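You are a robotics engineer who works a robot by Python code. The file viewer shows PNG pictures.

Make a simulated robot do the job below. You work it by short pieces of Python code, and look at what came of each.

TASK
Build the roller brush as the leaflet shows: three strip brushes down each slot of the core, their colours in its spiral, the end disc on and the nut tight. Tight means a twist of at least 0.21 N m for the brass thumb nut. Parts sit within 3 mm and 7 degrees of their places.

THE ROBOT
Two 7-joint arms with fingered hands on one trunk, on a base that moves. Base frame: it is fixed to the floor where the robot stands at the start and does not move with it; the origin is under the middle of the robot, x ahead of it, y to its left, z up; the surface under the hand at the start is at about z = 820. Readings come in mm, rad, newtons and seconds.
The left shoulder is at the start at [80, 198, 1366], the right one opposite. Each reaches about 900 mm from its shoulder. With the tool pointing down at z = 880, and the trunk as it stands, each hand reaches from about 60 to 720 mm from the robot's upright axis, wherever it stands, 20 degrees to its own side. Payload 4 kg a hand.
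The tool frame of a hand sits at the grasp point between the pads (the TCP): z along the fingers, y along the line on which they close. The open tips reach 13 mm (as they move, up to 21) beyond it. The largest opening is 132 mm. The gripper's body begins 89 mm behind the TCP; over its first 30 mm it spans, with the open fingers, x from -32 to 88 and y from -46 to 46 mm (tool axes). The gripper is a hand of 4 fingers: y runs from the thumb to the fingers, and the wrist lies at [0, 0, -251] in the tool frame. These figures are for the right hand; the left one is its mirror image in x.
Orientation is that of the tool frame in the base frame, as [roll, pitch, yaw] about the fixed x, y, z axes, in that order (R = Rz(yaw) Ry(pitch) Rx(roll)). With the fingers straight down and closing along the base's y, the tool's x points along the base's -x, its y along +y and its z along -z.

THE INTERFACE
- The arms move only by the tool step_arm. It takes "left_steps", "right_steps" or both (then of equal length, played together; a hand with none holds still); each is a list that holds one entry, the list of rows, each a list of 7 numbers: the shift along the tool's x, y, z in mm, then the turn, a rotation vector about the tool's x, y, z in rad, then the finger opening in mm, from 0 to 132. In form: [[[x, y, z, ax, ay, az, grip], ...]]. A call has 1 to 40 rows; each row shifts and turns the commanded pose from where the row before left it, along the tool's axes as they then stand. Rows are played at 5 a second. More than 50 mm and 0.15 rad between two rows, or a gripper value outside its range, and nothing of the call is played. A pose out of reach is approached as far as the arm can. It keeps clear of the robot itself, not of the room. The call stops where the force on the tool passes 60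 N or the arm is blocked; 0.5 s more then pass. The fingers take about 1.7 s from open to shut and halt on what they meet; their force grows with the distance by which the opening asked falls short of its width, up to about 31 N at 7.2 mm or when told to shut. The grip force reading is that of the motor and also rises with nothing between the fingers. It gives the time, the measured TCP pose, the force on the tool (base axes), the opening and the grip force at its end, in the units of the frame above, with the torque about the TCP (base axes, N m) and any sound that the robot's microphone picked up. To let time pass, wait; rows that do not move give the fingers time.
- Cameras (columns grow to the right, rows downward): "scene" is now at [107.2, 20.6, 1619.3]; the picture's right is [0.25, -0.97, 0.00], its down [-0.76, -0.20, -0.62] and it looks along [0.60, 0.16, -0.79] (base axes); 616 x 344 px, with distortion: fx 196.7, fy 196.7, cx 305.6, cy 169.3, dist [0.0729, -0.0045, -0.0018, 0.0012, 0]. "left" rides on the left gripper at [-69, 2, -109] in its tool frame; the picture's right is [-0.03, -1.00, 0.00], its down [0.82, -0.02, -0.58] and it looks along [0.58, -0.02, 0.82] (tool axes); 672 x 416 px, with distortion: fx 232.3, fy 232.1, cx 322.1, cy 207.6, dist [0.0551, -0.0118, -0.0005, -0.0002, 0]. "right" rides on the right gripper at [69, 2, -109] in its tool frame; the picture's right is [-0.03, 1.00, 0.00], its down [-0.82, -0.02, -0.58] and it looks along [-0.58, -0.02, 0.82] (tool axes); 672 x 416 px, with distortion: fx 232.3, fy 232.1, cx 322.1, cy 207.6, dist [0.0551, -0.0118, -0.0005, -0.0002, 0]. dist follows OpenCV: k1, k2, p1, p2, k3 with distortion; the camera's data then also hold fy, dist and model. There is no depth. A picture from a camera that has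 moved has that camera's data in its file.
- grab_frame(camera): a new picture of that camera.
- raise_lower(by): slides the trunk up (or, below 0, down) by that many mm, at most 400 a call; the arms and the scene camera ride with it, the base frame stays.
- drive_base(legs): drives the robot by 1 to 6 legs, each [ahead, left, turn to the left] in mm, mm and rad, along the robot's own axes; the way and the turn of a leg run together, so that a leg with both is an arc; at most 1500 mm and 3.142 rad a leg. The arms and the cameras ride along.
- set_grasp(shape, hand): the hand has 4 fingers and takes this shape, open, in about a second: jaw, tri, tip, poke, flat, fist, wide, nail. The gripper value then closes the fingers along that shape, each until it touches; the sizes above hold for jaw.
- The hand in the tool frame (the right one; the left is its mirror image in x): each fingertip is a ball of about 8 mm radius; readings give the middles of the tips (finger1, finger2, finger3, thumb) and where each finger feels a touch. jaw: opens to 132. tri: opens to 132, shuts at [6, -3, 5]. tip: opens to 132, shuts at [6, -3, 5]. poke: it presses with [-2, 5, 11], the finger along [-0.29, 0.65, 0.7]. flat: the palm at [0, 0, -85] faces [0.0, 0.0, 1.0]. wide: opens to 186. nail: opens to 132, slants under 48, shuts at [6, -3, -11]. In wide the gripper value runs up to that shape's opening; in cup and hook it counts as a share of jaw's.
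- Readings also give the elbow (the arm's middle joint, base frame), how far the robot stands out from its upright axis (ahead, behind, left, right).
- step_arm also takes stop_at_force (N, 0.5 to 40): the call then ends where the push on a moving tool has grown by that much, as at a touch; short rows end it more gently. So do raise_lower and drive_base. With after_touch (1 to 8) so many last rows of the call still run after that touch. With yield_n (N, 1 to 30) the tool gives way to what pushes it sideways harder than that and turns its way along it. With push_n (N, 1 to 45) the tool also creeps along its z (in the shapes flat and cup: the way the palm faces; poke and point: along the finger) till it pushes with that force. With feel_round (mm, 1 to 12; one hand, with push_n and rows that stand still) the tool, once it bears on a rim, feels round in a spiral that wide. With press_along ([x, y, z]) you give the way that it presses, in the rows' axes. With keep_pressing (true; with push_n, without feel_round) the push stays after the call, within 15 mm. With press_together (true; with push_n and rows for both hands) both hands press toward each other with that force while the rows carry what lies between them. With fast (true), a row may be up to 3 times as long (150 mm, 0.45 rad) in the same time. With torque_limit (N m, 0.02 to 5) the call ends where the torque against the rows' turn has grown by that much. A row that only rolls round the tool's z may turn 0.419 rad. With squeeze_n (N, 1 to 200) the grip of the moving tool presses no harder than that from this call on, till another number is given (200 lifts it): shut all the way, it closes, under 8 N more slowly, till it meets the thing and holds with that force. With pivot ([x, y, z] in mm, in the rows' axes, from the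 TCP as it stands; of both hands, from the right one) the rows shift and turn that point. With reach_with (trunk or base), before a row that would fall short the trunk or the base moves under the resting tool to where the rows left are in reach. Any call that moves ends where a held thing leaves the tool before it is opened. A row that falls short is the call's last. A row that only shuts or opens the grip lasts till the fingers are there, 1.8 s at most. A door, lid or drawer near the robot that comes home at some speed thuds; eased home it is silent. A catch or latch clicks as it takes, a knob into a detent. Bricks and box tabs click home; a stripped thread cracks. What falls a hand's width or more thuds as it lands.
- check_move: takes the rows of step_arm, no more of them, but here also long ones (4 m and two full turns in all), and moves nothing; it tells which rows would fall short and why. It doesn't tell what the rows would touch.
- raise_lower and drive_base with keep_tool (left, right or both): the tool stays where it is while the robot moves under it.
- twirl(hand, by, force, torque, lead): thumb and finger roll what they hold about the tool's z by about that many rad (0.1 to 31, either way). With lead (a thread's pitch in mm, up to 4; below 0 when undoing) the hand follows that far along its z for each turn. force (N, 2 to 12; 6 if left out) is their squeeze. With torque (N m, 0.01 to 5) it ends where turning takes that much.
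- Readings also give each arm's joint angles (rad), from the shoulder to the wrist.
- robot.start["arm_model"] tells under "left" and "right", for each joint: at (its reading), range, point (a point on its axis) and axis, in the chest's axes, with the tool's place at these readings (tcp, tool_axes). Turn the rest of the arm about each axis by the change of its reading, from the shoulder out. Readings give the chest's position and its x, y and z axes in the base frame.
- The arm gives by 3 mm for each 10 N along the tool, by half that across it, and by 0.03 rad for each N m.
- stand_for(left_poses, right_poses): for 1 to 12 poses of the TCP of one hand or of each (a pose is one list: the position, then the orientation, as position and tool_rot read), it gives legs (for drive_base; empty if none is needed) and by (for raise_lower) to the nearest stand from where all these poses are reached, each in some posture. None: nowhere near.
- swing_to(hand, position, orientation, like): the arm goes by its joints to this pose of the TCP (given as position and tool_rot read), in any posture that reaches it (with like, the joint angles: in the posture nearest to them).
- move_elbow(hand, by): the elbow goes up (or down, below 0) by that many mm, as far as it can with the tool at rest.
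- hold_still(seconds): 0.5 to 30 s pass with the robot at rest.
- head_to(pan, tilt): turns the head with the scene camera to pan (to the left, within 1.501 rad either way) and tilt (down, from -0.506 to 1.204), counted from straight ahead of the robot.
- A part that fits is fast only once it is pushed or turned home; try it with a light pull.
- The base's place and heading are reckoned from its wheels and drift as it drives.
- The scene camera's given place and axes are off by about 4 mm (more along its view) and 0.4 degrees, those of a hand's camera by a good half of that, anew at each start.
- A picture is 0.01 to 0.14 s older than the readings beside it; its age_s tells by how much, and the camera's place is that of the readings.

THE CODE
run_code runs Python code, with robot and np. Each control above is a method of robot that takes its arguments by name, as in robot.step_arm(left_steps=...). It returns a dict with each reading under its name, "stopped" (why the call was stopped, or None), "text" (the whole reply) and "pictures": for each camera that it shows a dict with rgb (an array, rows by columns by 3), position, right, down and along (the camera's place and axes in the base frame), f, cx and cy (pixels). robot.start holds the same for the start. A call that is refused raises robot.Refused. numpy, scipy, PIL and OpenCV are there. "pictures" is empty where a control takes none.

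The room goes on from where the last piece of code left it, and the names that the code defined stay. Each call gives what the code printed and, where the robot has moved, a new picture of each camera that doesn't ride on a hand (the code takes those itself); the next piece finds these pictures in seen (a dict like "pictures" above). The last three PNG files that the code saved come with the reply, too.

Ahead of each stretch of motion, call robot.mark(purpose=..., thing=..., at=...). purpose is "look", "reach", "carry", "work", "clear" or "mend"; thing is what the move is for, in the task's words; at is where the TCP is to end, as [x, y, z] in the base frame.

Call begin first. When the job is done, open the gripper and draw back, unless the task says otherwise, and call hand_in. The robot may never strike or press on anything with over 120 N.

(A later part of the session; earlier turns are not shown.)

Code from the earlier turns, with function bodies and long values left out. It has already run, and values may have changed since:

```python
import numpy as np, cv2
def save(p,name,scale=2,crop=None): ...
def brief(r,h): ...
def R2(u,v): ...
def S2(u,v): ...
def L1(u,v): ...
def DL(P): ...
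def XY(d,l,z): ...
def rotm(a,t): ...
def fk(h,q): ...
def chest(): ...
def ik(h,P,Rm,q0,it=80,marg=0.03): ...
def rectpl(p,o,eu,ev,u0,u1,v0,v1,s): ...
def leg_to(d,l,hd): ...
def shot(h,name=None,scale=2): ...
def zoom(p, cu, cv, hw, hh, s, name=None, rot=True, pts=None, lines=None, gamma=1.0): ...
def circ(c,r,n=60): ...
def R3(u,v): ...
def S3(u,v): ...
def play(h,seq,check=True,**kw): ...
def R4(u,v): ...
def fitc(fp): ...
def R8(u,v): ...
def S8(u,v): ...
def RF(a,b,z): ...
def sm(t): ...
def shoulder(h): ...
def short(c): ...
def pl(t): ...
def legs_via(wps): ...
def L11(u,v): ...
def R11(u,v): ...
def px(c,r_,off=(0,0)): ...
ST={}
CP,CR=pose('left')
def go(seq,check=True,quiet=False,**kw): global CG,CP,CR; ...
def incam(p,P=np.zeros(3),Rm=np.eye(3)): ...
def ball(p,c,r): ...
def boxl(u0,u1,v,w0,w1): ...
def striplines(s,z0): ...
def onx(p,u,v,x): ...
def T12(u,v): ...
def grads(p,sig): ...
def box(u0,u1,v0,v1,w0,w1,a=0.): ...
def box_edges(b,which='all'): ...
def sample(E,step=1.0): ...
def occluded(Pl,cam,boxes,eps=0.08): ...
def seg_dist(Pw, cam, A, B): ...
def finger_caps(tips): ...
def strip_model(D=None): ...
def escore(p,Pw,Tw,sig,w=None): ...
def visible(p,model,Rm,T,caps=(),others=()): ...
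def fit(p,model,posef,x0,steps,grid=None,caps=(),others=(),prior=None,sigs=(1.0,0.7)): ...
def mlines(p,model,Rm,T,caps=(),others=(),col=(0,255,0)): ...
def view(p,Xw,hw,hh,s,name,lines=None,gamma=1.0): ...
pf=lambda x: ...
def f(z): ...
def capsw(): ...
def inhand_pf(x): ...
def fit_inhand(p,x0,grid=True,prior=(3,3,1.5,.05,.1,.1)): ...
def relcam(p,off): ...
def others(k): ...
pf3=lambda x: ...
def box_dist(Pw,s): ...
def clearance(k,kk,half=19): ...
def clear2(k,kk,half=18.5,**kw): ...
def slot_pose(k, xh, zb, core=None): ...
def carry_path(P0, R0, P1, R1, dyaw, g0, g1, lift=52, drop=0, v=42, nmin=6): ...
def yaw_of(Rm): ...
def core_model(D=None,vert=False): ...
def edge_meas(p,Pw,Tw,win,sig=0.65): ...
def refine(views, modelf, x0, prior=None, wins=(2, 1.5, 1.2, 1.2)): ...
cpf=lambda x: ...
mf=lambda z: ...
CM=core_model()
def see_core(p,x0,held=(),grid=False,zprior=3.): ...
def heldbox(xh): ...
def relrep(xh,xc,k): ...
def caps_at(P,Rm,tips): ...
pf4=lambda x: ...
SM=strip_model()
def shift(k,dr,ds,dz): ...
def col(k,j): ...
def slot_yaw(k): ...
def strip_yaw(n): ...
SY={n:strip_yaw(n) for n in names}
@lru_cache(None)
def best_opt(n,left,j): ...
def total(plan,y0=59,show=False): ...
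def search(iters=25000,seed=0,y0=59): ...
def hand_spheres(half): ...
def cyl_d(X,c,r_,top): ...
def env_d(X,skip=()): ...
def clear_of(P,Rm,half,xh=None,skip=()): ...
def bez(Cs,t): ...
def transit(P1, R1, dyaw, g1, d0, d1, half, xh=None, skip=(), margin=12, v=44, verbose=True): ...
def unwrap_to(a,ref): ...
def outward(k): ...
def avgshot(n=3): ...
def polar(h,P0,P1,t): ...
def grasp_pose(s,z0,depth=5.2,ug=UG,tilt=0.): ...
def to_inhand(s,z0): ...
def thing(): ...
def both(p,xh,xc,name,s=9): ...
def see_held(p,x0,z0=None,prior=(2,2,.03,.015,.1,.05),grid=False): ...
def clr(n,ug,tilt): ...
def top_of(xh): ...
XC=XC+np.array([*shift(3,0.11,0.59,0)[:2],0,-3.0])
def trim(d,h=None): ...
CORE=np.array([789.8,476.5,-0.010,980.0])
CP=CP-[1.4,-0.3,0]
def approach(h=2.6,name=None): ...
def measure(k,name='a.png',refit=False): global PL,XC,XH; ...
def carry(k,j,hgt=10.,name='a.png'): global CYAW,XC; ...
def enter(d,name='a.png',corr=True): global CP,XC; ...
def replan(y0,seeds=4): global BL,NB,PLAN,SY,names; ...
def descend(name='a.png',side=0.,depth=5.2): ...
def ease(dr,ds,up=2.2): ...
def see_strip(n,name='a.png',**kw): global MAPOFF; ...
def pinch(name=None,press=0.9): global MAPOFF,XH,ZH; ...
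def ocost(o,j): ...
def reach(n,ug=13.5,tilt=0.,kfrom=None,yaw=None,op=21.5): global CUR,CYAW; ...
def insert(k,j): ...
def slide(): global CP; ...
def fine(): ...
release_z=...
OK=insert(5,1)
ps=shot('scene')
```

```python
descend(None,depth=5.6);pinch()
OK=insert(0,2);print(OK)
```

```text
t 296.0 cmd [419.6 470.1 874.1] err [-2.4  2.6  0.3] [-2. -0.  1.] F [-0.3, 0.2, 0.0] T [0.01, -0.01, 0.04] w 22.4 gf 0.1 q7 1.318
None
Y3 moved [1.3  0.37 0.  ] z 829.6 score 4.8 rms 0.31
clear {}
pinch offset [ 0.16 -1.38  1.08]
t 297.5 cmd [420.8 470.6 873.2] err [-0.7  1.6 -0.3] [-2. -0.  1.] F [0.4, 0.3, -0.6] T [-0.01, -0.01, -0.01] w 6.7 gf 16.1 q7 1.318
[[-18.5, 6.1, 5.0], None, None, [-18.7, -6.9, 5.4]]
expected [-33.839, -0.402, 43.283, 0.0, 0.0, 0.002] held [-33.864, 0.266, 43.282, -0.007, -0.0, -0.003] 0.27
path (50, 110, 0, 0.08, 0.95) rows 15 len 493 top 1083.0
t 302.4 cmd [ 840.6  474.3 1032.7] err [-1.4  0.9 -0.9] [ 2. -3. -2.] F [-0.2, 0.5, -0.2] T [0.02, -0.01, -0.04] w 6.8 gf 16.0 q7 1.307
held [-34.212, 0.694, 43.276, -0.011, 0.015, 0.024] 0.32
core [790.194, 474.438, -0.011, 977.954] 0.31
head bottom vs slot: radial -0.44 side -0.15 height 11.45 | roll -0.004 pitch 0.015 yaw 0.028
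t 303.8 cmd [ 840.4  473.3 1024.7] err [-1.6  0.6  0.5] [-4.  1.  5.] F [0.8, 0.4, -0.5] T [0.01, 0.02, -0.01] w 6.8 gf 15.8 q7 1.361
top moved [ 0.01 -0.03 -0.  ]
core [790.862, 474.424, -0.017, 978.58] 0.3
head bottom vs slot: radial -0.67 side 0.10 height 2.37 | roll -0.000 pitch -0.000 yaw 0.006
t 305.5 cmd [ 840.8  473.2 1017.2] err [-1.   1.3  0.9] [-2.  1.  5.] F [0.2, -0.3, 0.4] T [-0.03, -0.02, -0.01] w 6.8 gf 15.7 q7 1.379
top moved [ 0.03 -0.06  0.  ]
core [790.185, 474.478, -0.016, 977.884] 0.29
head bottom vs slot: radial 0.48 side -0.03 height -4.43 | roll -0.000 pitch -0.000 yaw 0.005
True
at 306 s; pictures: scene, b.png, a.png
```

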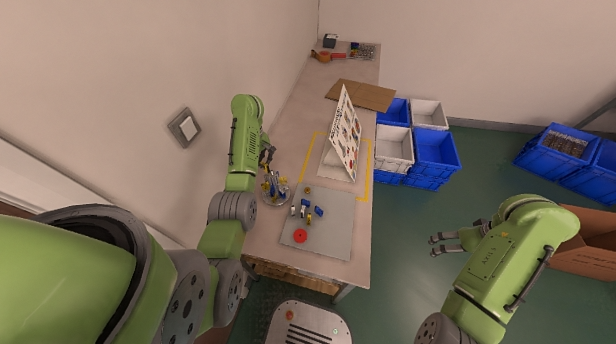

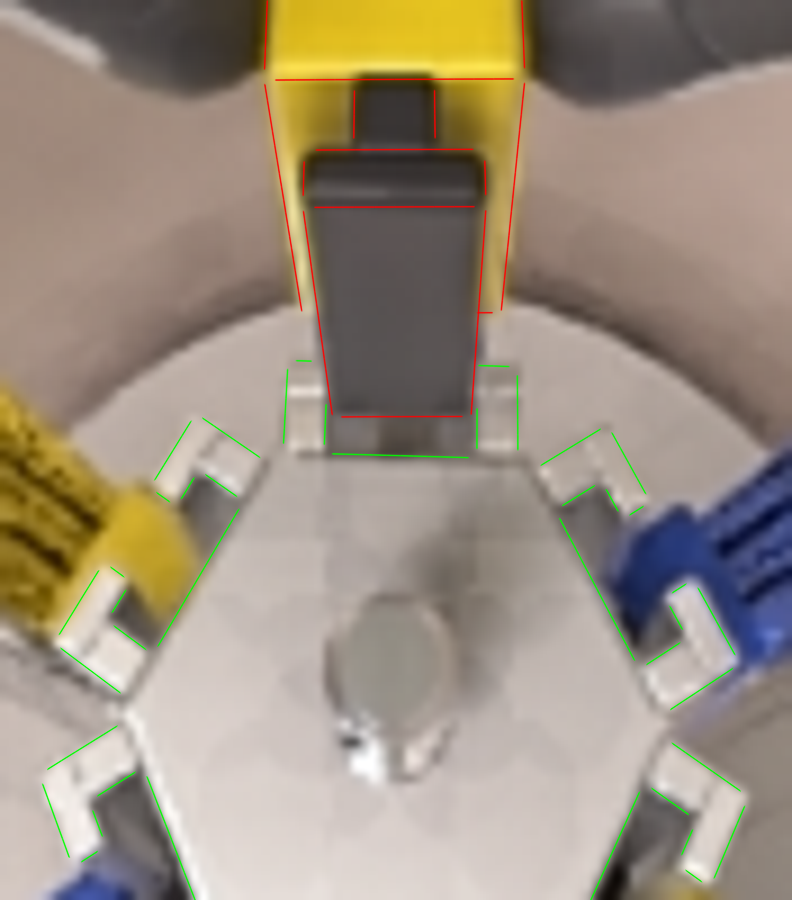

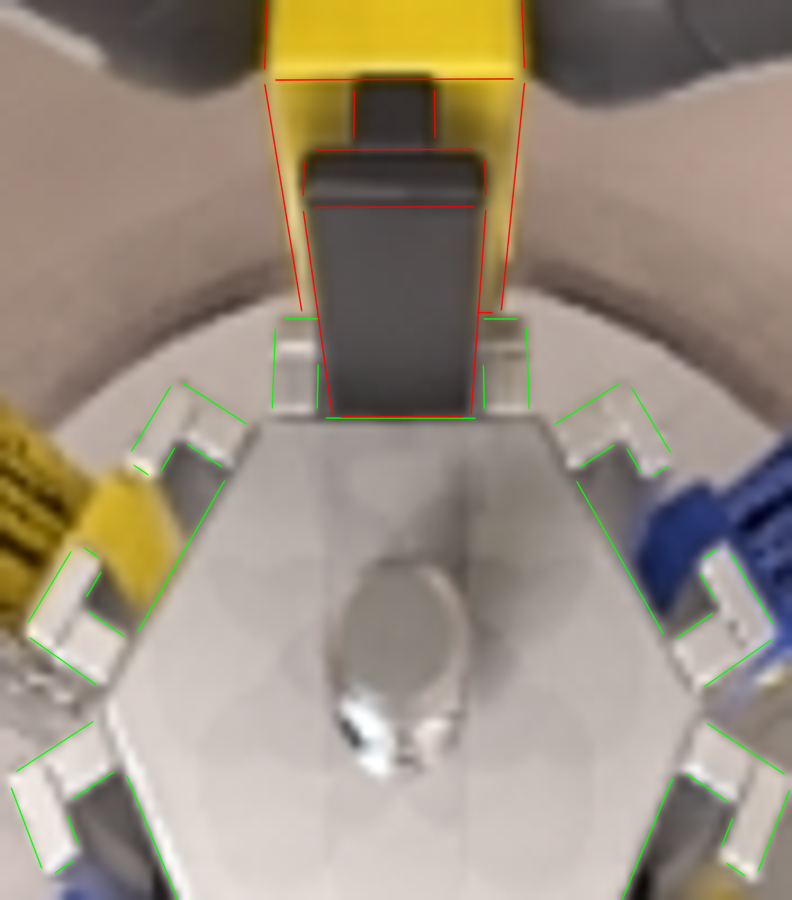

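```python
CORE[3]=978.6;ZT=830.0;ZC0=846.3
slide()
p=avgshot();pw=incam(p,CP,CR);xc,sd,e,pw=see_core(p,XC,(),grid=True)
a=xc[2];x0=[xc[0]+16.5*np.cos(a),xc[1]+16.5*np.sin(a),a,xc[3]-44]
view(pw,[*x0[:2],xc[3]],70,60,7,'b.png',lines=mlines(pw,CM,*cpf(xc))+mlines(pw,SM,*pf4(x0),others=[(CM[0],*cpf(xc))],col=(255,0,0)))
r=reach('W2',ug=12.5,kfrom=0,op=20.5)
see_strip('W2')
for ug in (11,12.5,14,16): print(ug,clr('W2',ug,0))
print((CR.T@np.array([*(ST['W3'][:2]-CP[:2]),0])).round())
```

```text
t 307.5 cmd [840.5 473.2 982.1] err [-1.9  2.6 -0.5] [-2.  2.  4.] F [0.2, 0.1, -0.8] T [-0.03, -0.05, -0.02] w 6.8 gf 16.0 q7 1.473
released Y3 21.6 [0.3, 0.0, -0.3]
anchor [ 0.1 -0.2]
rows 31 top 1033.0
t 315.7 cmd [651.8 520.5 899.8] err [-1.8  1.4 -1.2] [-1. -4.  2.] F [-0.1, -0.8, -0.3] T [-0.01, -0.01, 0.01] w 21.8 gf 0.0 q7 -1.854
W2 moved [ 0.95 -0.72  0.05] z 831.3 score 3.9 rms 0.3
   B1 [ 0.2  -0.88  0.04] 4.0 200 True
   B2 [-1.14 -0.59 -0.  ] 5.4 193 True
clear {'W3': [-0.5, 1.7]}
shift [ 0.2 -0.7] clear {'W3': [-0.4, 2.3]}
11 {'W3': [-0.0, 1.1]}
12.5 {'W3': [-0.4, 2.3]}
14 {'W3': [-0.7, 3.6]}
16 {'W3': [-1.2, 5.3]}
[  7. -36.   0.]
at 316 s; pictures: scene, b.png, a.png
```

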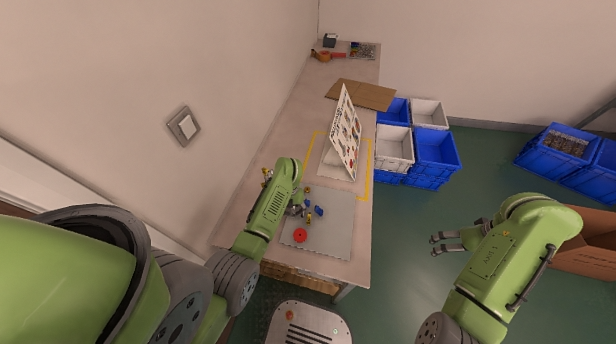

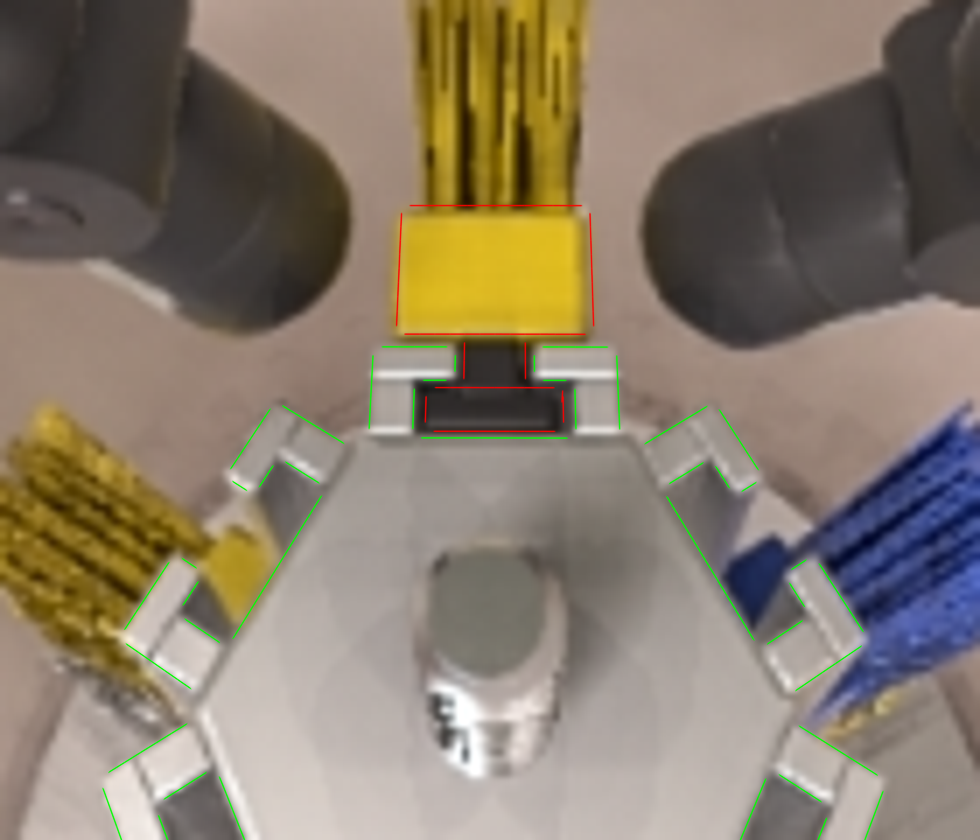

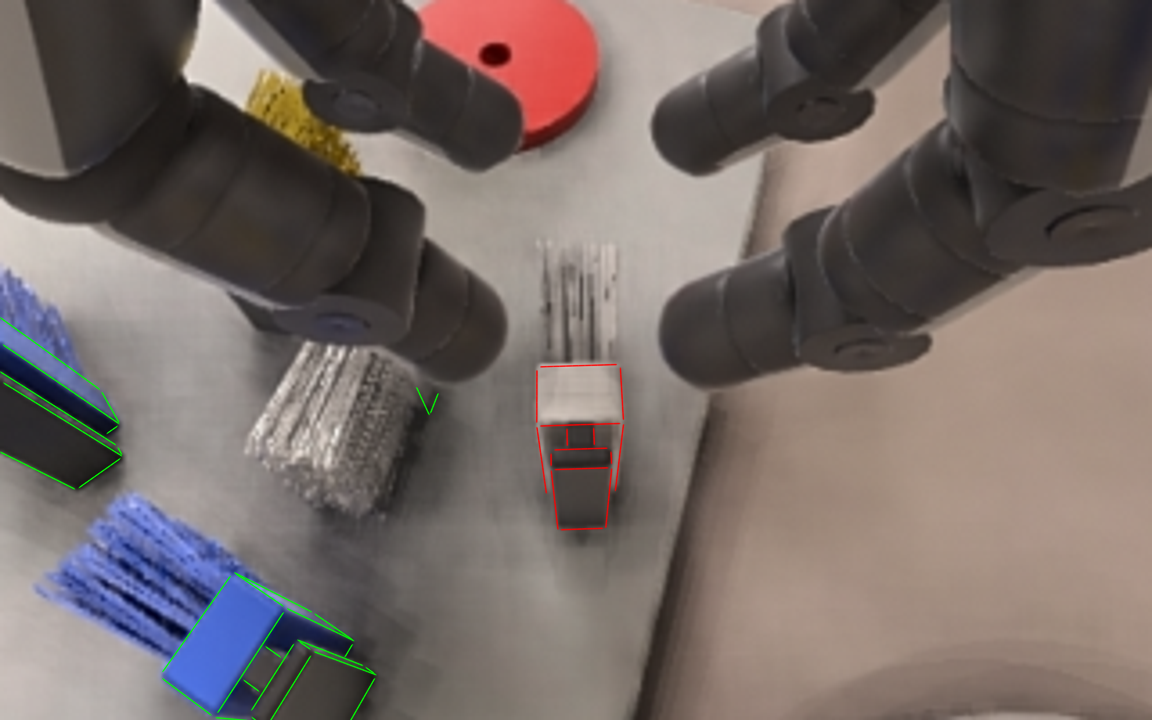

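```python
ZT=830.8;CUR['ug']=13.
descend('c.png',side=2.0,depth=4.7)
```

```text
t 317.0 cmd [652.6 520.4 875.1] err [-1.2  0.9 -0.1] [ 2. -2. -9.] F [0.2, -0.1, -0.1] T [-0.02, 0.0, 0.0] w 21.8 gf 0.1 q7 -1.775
None
W2 moved [ 0.32  0.39 -0.01] z 831.7 score 4.1 rms 0.33
clear {'W3': [-0.1, 3.3]}
at 317 s; pictures: scene, c.png
```

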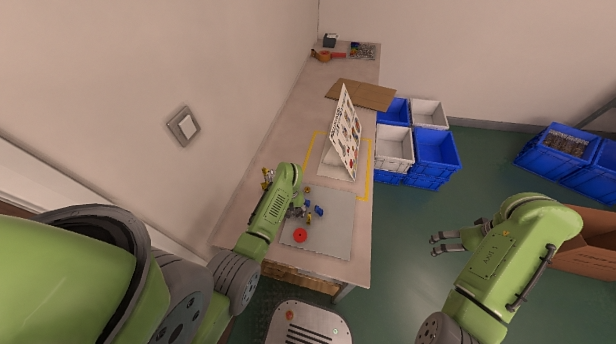

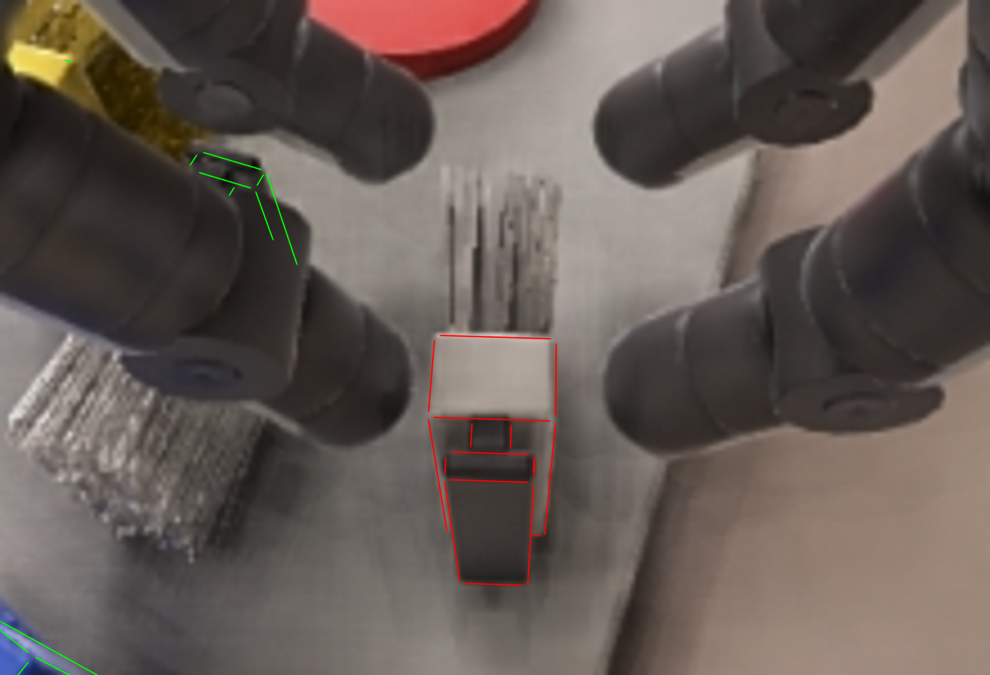

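```python
pinch(); OK=insert(2,2); print(OK)
```

```text
pinch offset [ 0.07 -1.38 -0.92]
t 318.7 cmd [651.7 519.6 874.2] err [-2.9  2.2 -1.9] [ 0. -3. -9.] F [-0.6, -0.2, -0.2] T [-0.02, 0.04, 0.0] w 5.4 gf 16.3 q7 -1.77
[[-18.2, 8.2, 3.5], None, None, [-18.1, -5.8, 5.3]]
expected [-30.931, -0.558, 42.18, 0.0, 0.0, -0.009] held [-32.215, 0.199, 42.169, 0.003, 0.024, -0.002] 0.35
path (50, 25, 0, 0.08, 0.95) rows 8 len 179 top 1040.0
t 321.6 cmd [ 766.2  516.1 1031.5] err [-0.8  1.2  0.4] [ 0. -2.  0.] F [0.0, -0.6, -0.5] T [0.02, 0.0, -0.01] w 5.5 gf 16.3 q7 -2.627
held [-31.682, 0.282, 42.183, 0.001, 0.01, -0.003] 0.3
core [789.924, 474.297, -0.013, 978.655] 0.33
head bottom vs slot: radial 0.80 side -0.38 height 9.94 | roll -0.002 pitch -0.014 yaw 0.002
t 322.6 cmd [ 766.1  515.8 1024.2] err [-1.7  2.2 -1.1] [-2. -1.  1.] F [0.7, 0.5, -0.8] T [0.02, -0.03, 0.01] w 5.5 gf 15.7 q7 -2.601
top moved [ 0.01 -0.03  0.01]
core [790.372, 473.537, -0.013, 979.419] 0.29
head bottom vs slot: radial 0.88 side 0.02 height 2.24 | roll 0.000 pitch -0.000 yaw 0.000
t 323.4 cmd [ 766.4  515.3 1023.3] err [-0.6  3.1  0.8] [-2. -0. -2.] F [0.0, -0.1, -1.1] T [0.02, -0.01, 0.01] w 5.5 gf 15.5 q7 -2.601
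top moved [ 0.01 -0.05  0.01]
core [789.947, 473.778, -0.015, 979.266] 0.34
head bottom vs slot: radial -0.11 side -0.22 height 1.55 | roll 0.000 pitch -0.000 yaw 0.002
!! commanded pose uncertain: stopped in row 6 (left hand): the force on the tool changed by as much as was asked; the commanded pose now lies on the row's line, as far along as the tool got
t 325.0 cmd [ 766.4  515.3 1023.3] err [-2.   2.3 -2. ] [-2. -0. -2.] F [0.2, -0.2, -0.4] T [0.03, -0.04, 0.0] w 5.5 gf 16.2 q7 -2.595
["stopped in row 6 (left hand): the force on the tool changed by as much as was asked; the commanded pose now lies on the row's line, as far along as the tool got"]
top moved [ 0.03 -0.02 -0.  ]
core [790.421, 473.803, -0.013, 981.665] 0.32
head bottom vs slot: radial 0.18 side 0.33 height -0.85 | roll 0.000 pitch -0.000 yaw 0.000
False
at 325 s; pictures: scene, b.png, a.png
```

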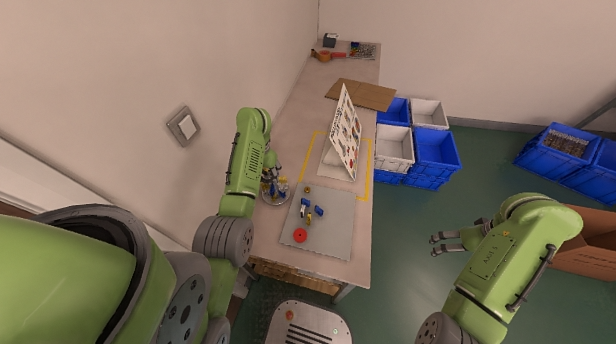

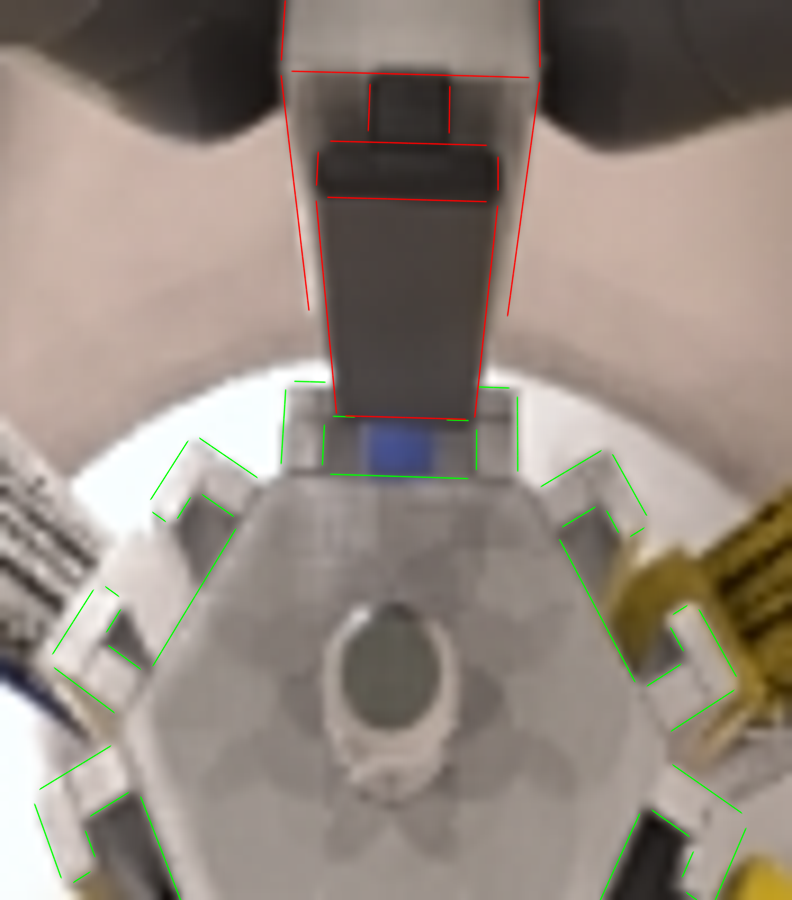

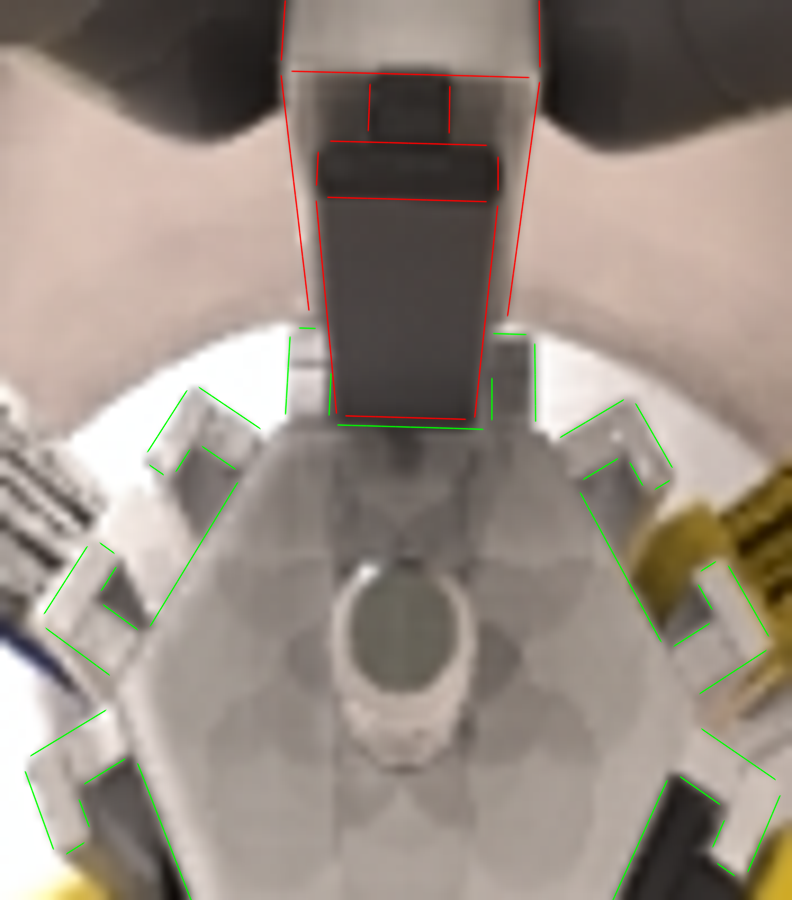

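```python
d,rv=ease(-0.3,-0.3); print(d)
```

```text
t 326.1 cmd [ 766.7  515.2 1023.1] err [-1.6  2.3 -1. ] [ 0.  1. -2.] F [-0.1, -0.3, -0.4] T [0.0, -0.01, 0.0] w 5.5 gf 15.9 q7 -2.623
held [-32.364, 0.026, 42.176, 0.008, 0.028, -0.0] 0.33
core [790.242, 473.743, -0.014, 980.268] 0.33
head bottom vs slot: radial -0.84 side 0.12 height 0.35 | roll 0.007 pitch 0.017 yaw 0.004
[-0.84022935  0.11863589  0.35208185]
at 326 s; pictures: scene, a.png
```

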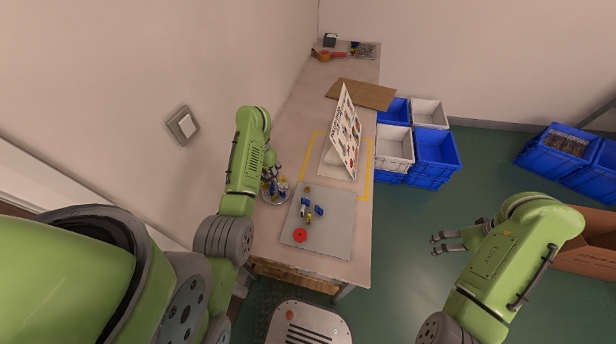

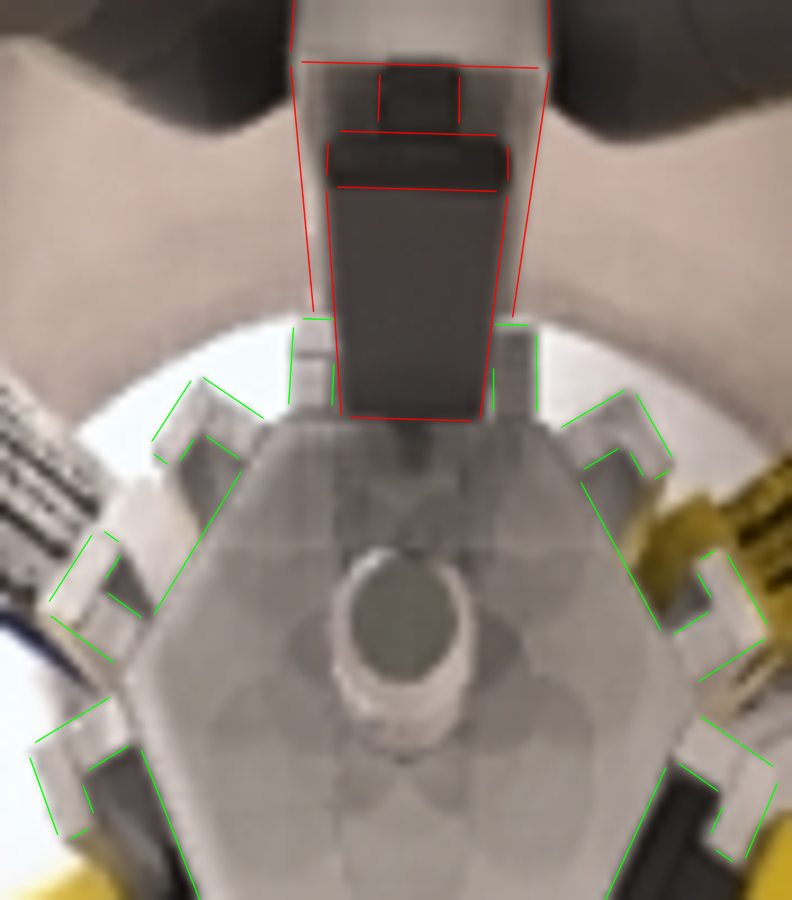

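```python
k=2
P=CP+shift(k,0.6,-0.1,0)
go([(P+[0,0,1.2],CR,0),(P+[0,0,1.6],CR,0)],check=False)
d,rv=measure(k,'a.png')
if max(abs(d[0]),abs(d[1]))<0.9:
    OK=enter(d*[.7,.7,1],'b.png');print(OK)
```

```text
t 326.8 cmd [ 766.5  515.8 1024.7] err [-1.1  4.1  0.7] [-2. -0. -2.] F [-0.9, -0.3, 0.1] T [0.0, -0.01, -0.03] w 5.0 gf 16.2 q7 -2.628
top moved [-0.08 -0.6   0.  ]
core [790.107, 473.599, -0.014, 979.54] 0.31
head bottom vs slot: radial -0.18 side -0.18 height 2.68 | roll 0.007 pitch 0.017 yaw 0.004
t 328.6 cmd [ 766.3  515.8 1017.2] err [-0.6  2.7 -1.2] [-1. -2. -2.] F [-0.7, -0.2, -0.3] T [0.01, 0.03, 0.01] w 5.0 gf 15.9 q7 -2.611
top moved [-0.14 -0.71 -0.01]
core [790.513, 473.838, -0.014, 979.781] 0.33
head bottom vs slot: radial -0.06 side 0.41 height -5.06 | roll 0.007 pitch 0.017 yaw 0.004
False
at 329 s; pictures: scene, a.png, b.png
```

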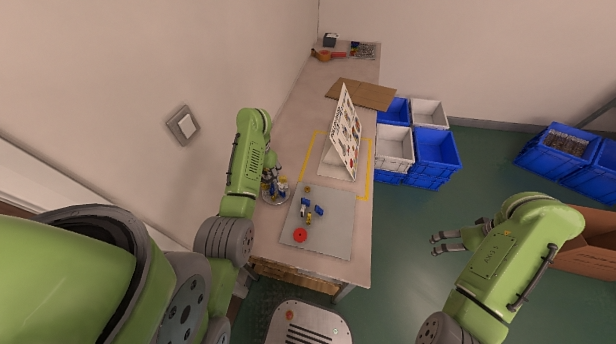

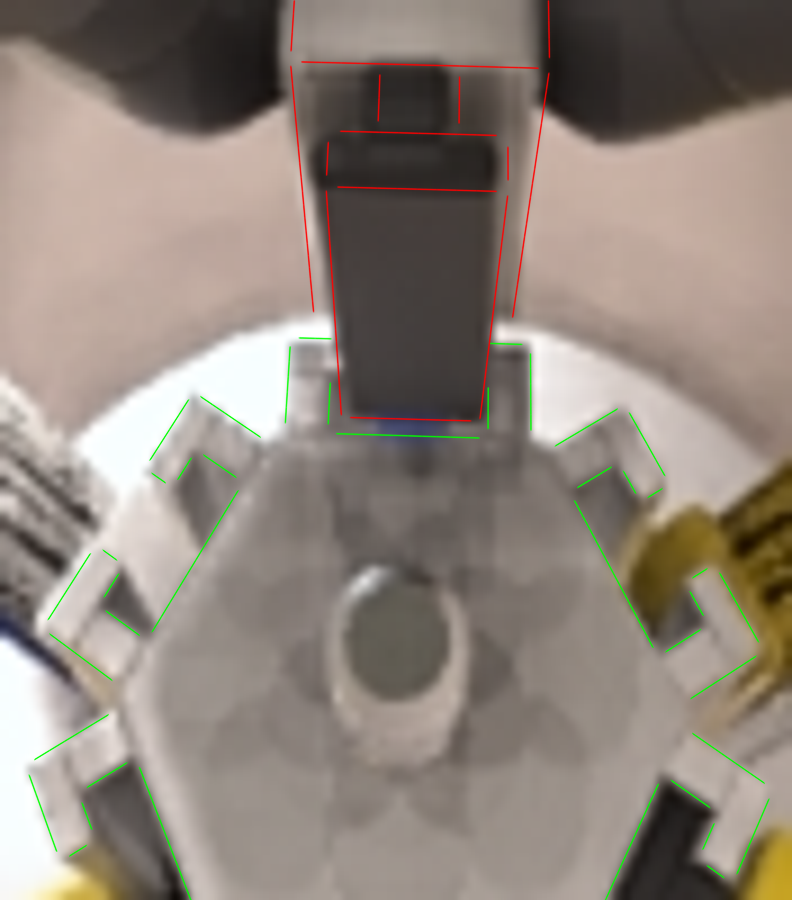

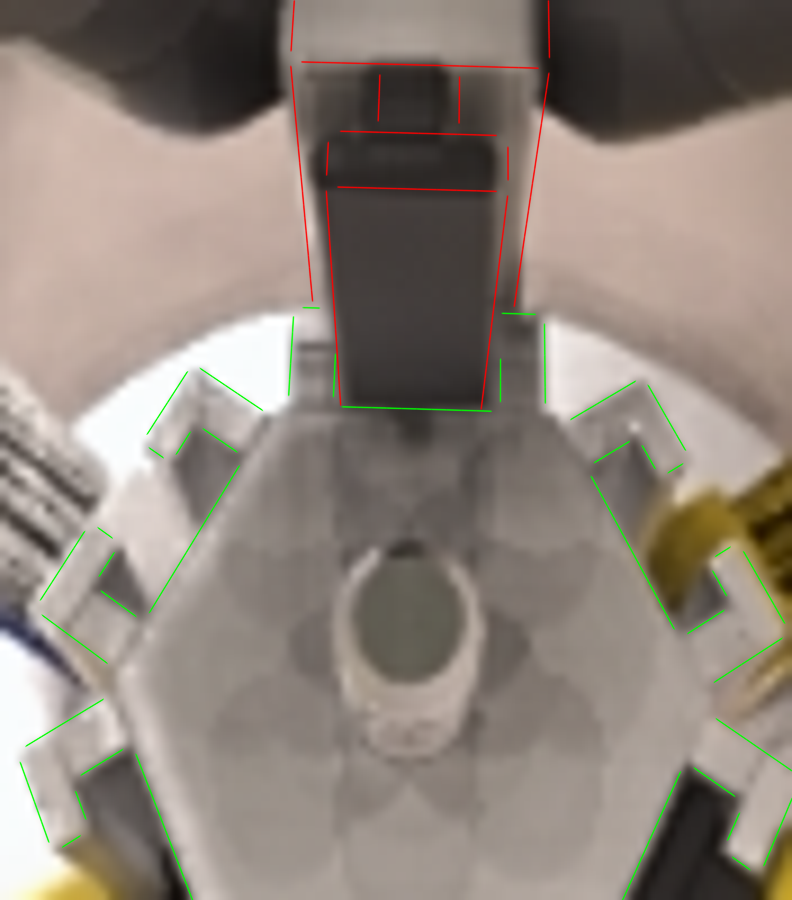

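```python
CUR['d']=np.array([0,0.,-5]);slide(); reach('Y1',ug=21,kfrom=2,op=20.5); see_strip('Y1')
for ug in (14,16,18,20,22): print(ug, clr('Y1',ug,0.))
```

```text
t 330.6 cmd [766.3 515.8 980.8] err [-1.7  2.2 -1.1] [-2. -0. -2.] F [1.5, -1.0, 1.3] T [-0.07, -0.04, -0.03] w 4.1 gf 16.3 q7 -2.532
released W2 21.0 [0.1, 0.6, 0.0]
anchor [ 0.4 -0.9]
rows 9 top 999.0
t 334.8 cmd [575.2 515.9 900.6] err [-1.   2.9 -0.7] [-0.  3. -4.] F [0.2, -0.3, 0.5] T [0.01, 0.02, 0.01] w 21.0 gf 0.0 q7 -1.993
Y1 moved [ 1.08 -0.65  0.02] z 831.3 score 4.3 rms 0.32
   W3 [-0.44 -0.57 -0.  ] 4.8 168 True
   B2 [ 2.19 -1.79 -0.01] 3.8 206 False
clear {'W3': [4.9, 40.0]}
shift [ 0.3 -0.6] clear {'W3': [4.9, 40.0]}
14 {'W3': [-1.1, 33.2]}
16 {'W3': [0.5, 35.2]}
18 {'W3': [2.2, 37.1]}
20 {'W3': [3.9, 39.0]}
22 {'W3': [5.8, 41.0]}
at 335 s; pictures: scene, a.png
```

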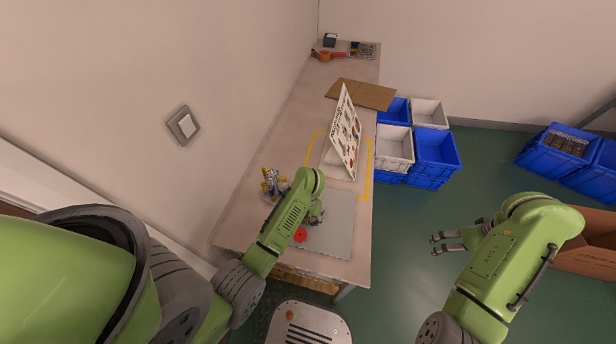

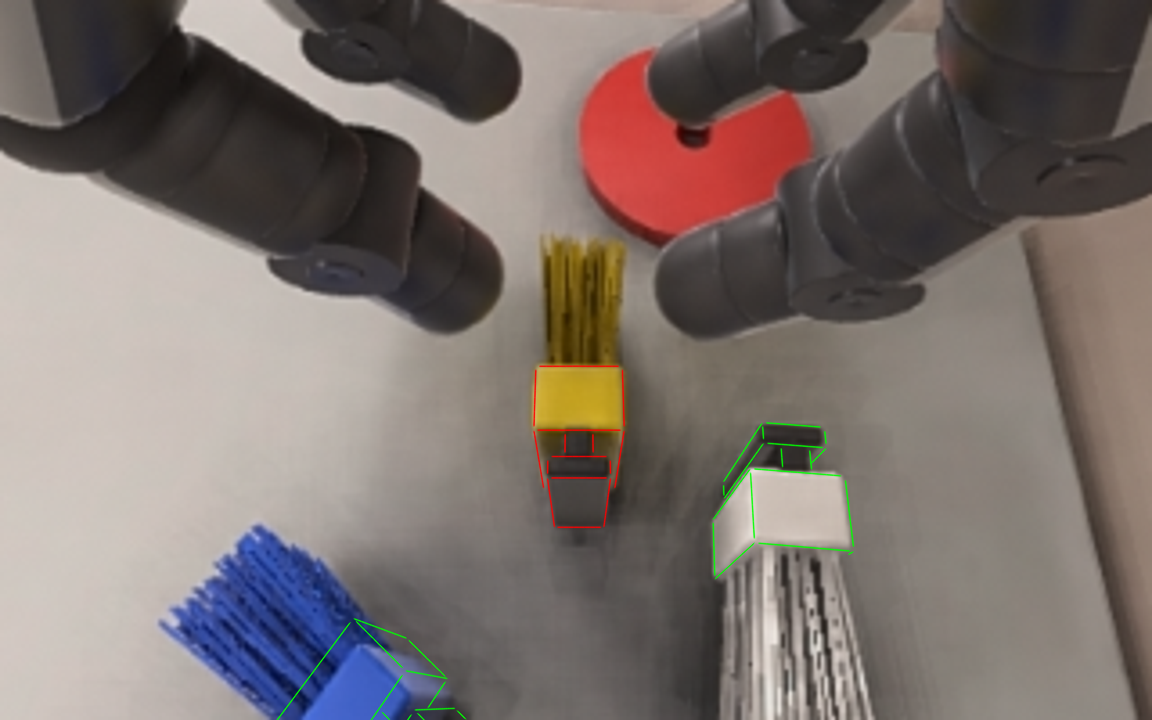

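```python
CUR['ug']=18.5; descend('a.png',side=1.5,depth=4.7)
```

```text
t 336.1 cmd [578.  513.4 875.1] err [-0.2  3.2 -1.4] [ 1. -0. -3.] F [-0.3, -0.2, 0.3] T [-0.02, 0.02, -0.03] w 21.0 gf 0.1 q7 -1.927
None
Y1 moved [-0.97 -0.35 -0.01] z 832.1 score 4.1 rms 0.39
clear {'W3': [2.4, 37.4]}
at 336 s; pictures: scene, a.png
```

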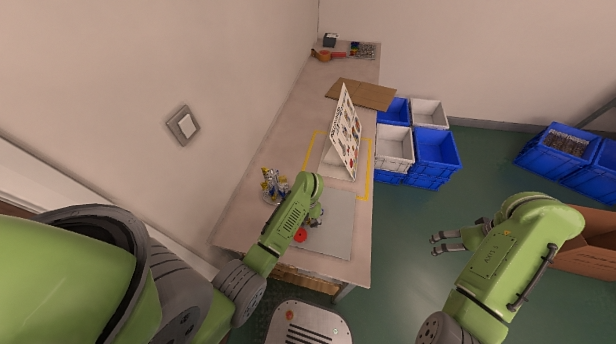

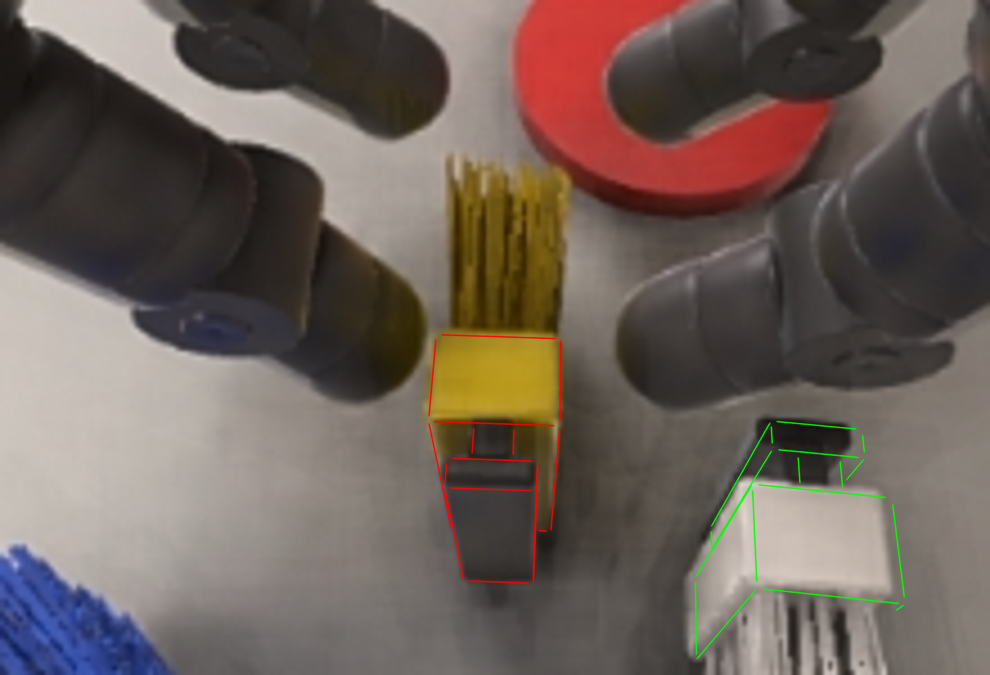

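```python
pinch(); OK=insert(3,2); print(OK)
```

```text
pinch offset [ 0.15 -2.31 -1.34]
t 337.6 cmd [576.2 512.4 874.2] err [-1.5  1.8 -1. ] [ 0.  2. -3.] F [-0.3, 0.2, 1.9] T [-0.04, 0.01, -0.02] w 4.9 gf 13.3 q7 -1.92
[[-17.7, 7.4, 4.8], None, None, [-17.6, -7.3, 5.7]]
expected [-36.344, -0.742, 41.759, 0.0, 0.0, -0.011] held [-34.67, -0.234, 41.769, -0.017, -0.027, -0.024] 0.35
path (50, 25, 0, 0.08, 0.95) rows 10 len 218 top 1038.0
t 341.7 cmd [ 737.7  475.3 1029.4] err [-0.6  2.6 -1.2] [-4. -2. -5.] F [-0.3, 0.9, 0.3] T [-0.01, 0.0, -0.04] w 6.8 gf 15.6 q7 -1.499
held [-35.875, -0.172, 41.762, -0.022, 0.007, -0.012] 0.3
core [789.725, 473.421, -0.009, 979.759] 0.3
head bottom vs slot: radial -1.57 side -1.39 height 8.88 | roll -0.004 pitch 0.034 yaw 0.011
t 343.0 cmd [ 737.5  474.5 1024.8] err [-1.2  3.9 -0.3] [-0. -3. -2.] F [-1.3, 0.4, 0.0] T [-0.04, -0.01, 0.0] w 6.8 gf 16.1 q7 -1.513
top moved [ 0.01 -0.02  0.01]
core [790.07, 472.999, -0.011, 978.915] 0.32
head bottom vs slot: radial 0.35 side -0.39 height 3.84 | roll -0.000 pitch 0.000 yaw 0.002
t 345.1 cmd [ 737.8  474.3 1016.3] err [-1.6  2.  -1.4] [-0. -3. -2.] F [-0.9, 0.3, 0.3] T [0.0, 0.01, 0.02] w 7.5 gf 16.2 q7 -1.491
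top moved [ 0.09  0.57 -0.01]
core [790.444, 473.697, -0.011, 979.433] 0.28
head bottom vs slot: radial 0.47 side 0.59 height -5.17 | roll -0.000 pitch 0.000 yaw 0.002
False
at 345 s; pictures: scene, b.png, a.png
```

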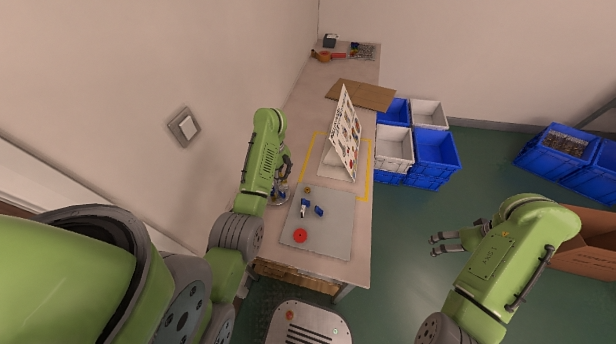

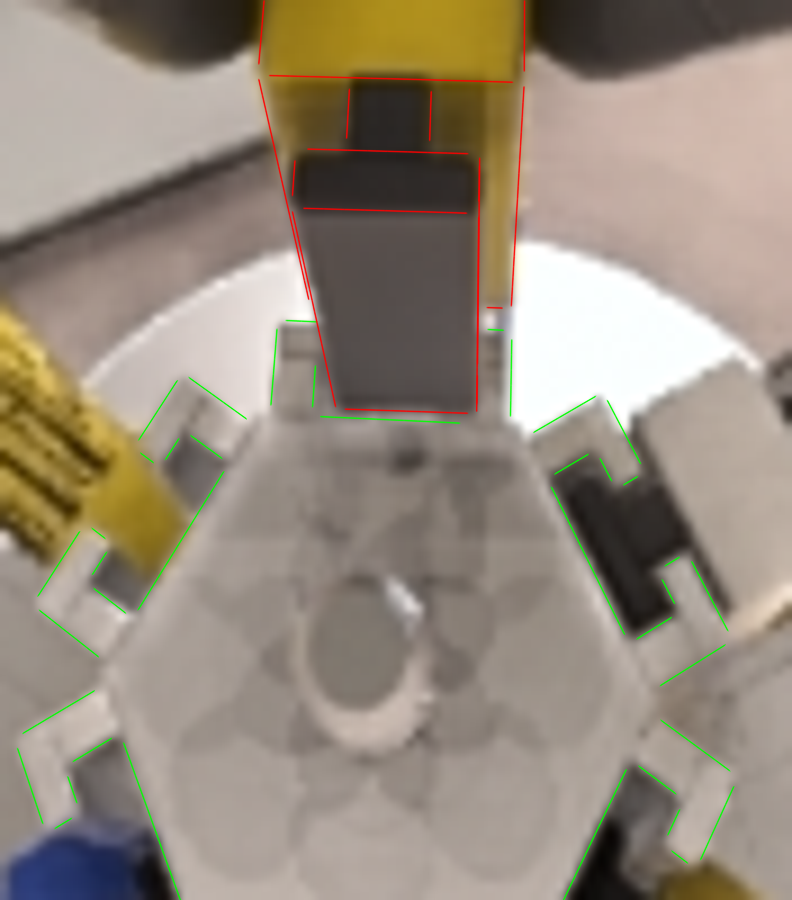

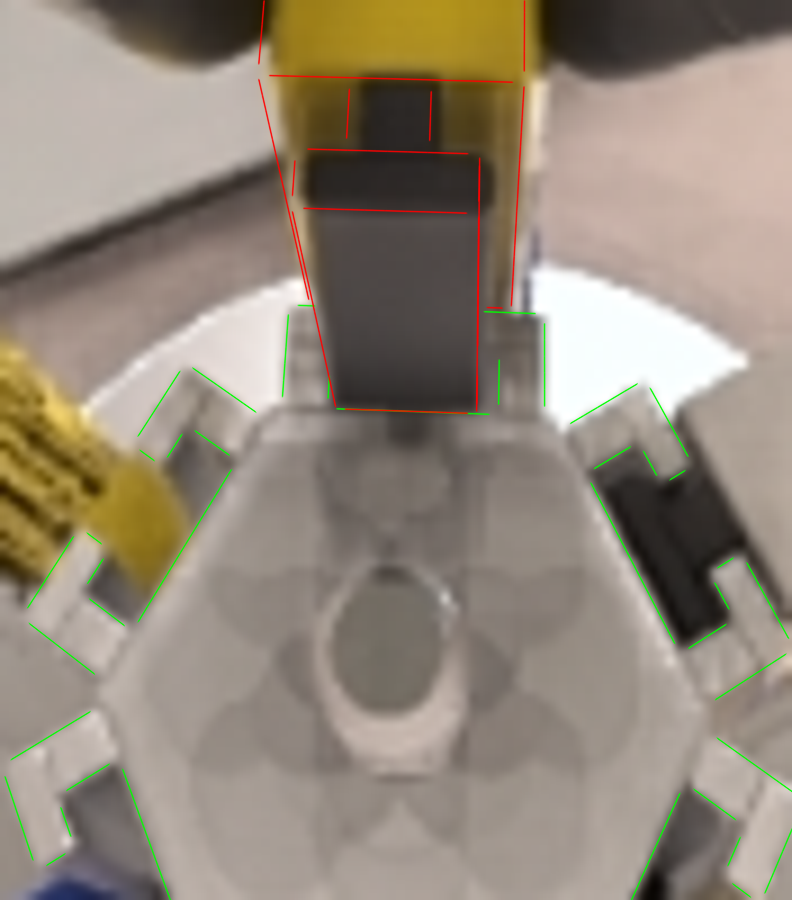

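```python
slide()
for tl in (0.,.25,.45):
    for ug in (13,16,18): print(tl,ug, clr('W3',ug,tl), clr('B1',ug,tl), clr('B2',ug,tl))
print(ST,SY)
```

```text
t 346.7 cmd [738.1 474.7 989.3] err [-0.2  2.6 -0.5] [-0. -3. -2.] F [0.4, -0.6, -1.0] T [0.0, 0.01, 0.0] w 7.5 gf 16.1 q7 -1.429
released Y1 22.2 [0.6, 0.6, -0.6]
anchor [ 0.3 -1. ]
0.0 13 {'B1': [29.4, -6.9]} {'W3': [-6.8, 11.0]} {}
0.0 16 {'B1': [26.5, -7.5]} {'W3': [-7.5, 13.5]} {}
0.0 18 {'B1': [24.5, -7.5]} {'W3': [-7.5, 15.2], 'B2': [43.9, 6.7]} {}
0.25 13 {'B1': [30.6, -2.2]} {'W3': [-5.6, 12.4]} {}
0.25 16 {'B1': [27.6, -3.3]} {'W3': [-7.8, 14.7]} {}
0.25 18 {'B1': [25.7, -3.3]} {'W3': [-7.8, 16.3]} {}
0.45 13 {'B1': [30.6, 4.8]} {'W3': [-4.8, 13.4]} {}
0.45 16 {'B1': [27.7, 3.7]} {'W3': [-7.5, 15.6]} {}
0.45 18 {'B1': [25.7, 3.4]} {'W3': [-7.8, 17.1]} {}
{'W3': array([618.89121493, 503.56918918,  -1.13567956]), 'B1': array([660.3821023 , 450.42338027,  -2.92351124]), 'B2': array([590.53541666, 441.67115526,   3.00482357])} {'W2': np.float64(-50.49360028013348), 'W3': np.float64(114.96696393258324), 'B1': np.float64(10.36437547557945), 'Y1': np.float64(-63.97960296521896), 'B2': np.float64(-9.483890254838087), 'B3': np.float64(26.919241496860394), 'Y2': np.float64(-41.104324400287595), 'Y3': np.float64(113.54249734035987)}
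at 348 s; pictures: scene
```

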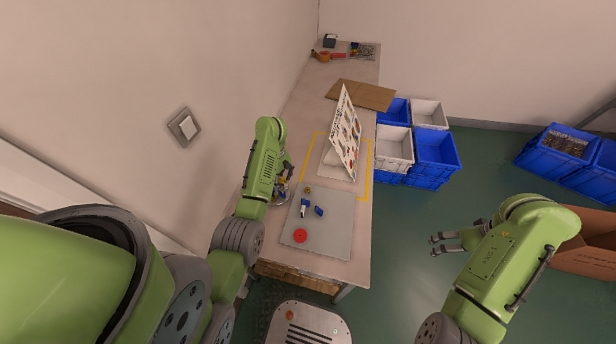

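```python
reach('W3',ug=13.5,tilt=.45,kfrom=3,op=21.5); see_strip('W3'); print(clr('W3',13.5,.45))
```

```text
rows 17 top 1012.0
t 351.9 cmd [630.2 478.5 907.9] err [-0.7  2.4 -0.1] [-7. -2. -5.] F [-0.8, -0.2, 0.4] T [0.0, 0.02, 0.05] w 22.2 gf 0.0 q7 1.25
W3 moved [-1.46  0.3   0.01] z 831.0 score 5.7 rms 0.24
   B1 [-0.18  0.18 -0.03] 5.2 140 True
clear {'B1': [29.2, 4.2]}
shift [-0.8  0.2] clear {'B1': [29.2, 4.2]}
{'B1': [29.2, 4.2]}
at 352 s; pictures: scene, a.png
```

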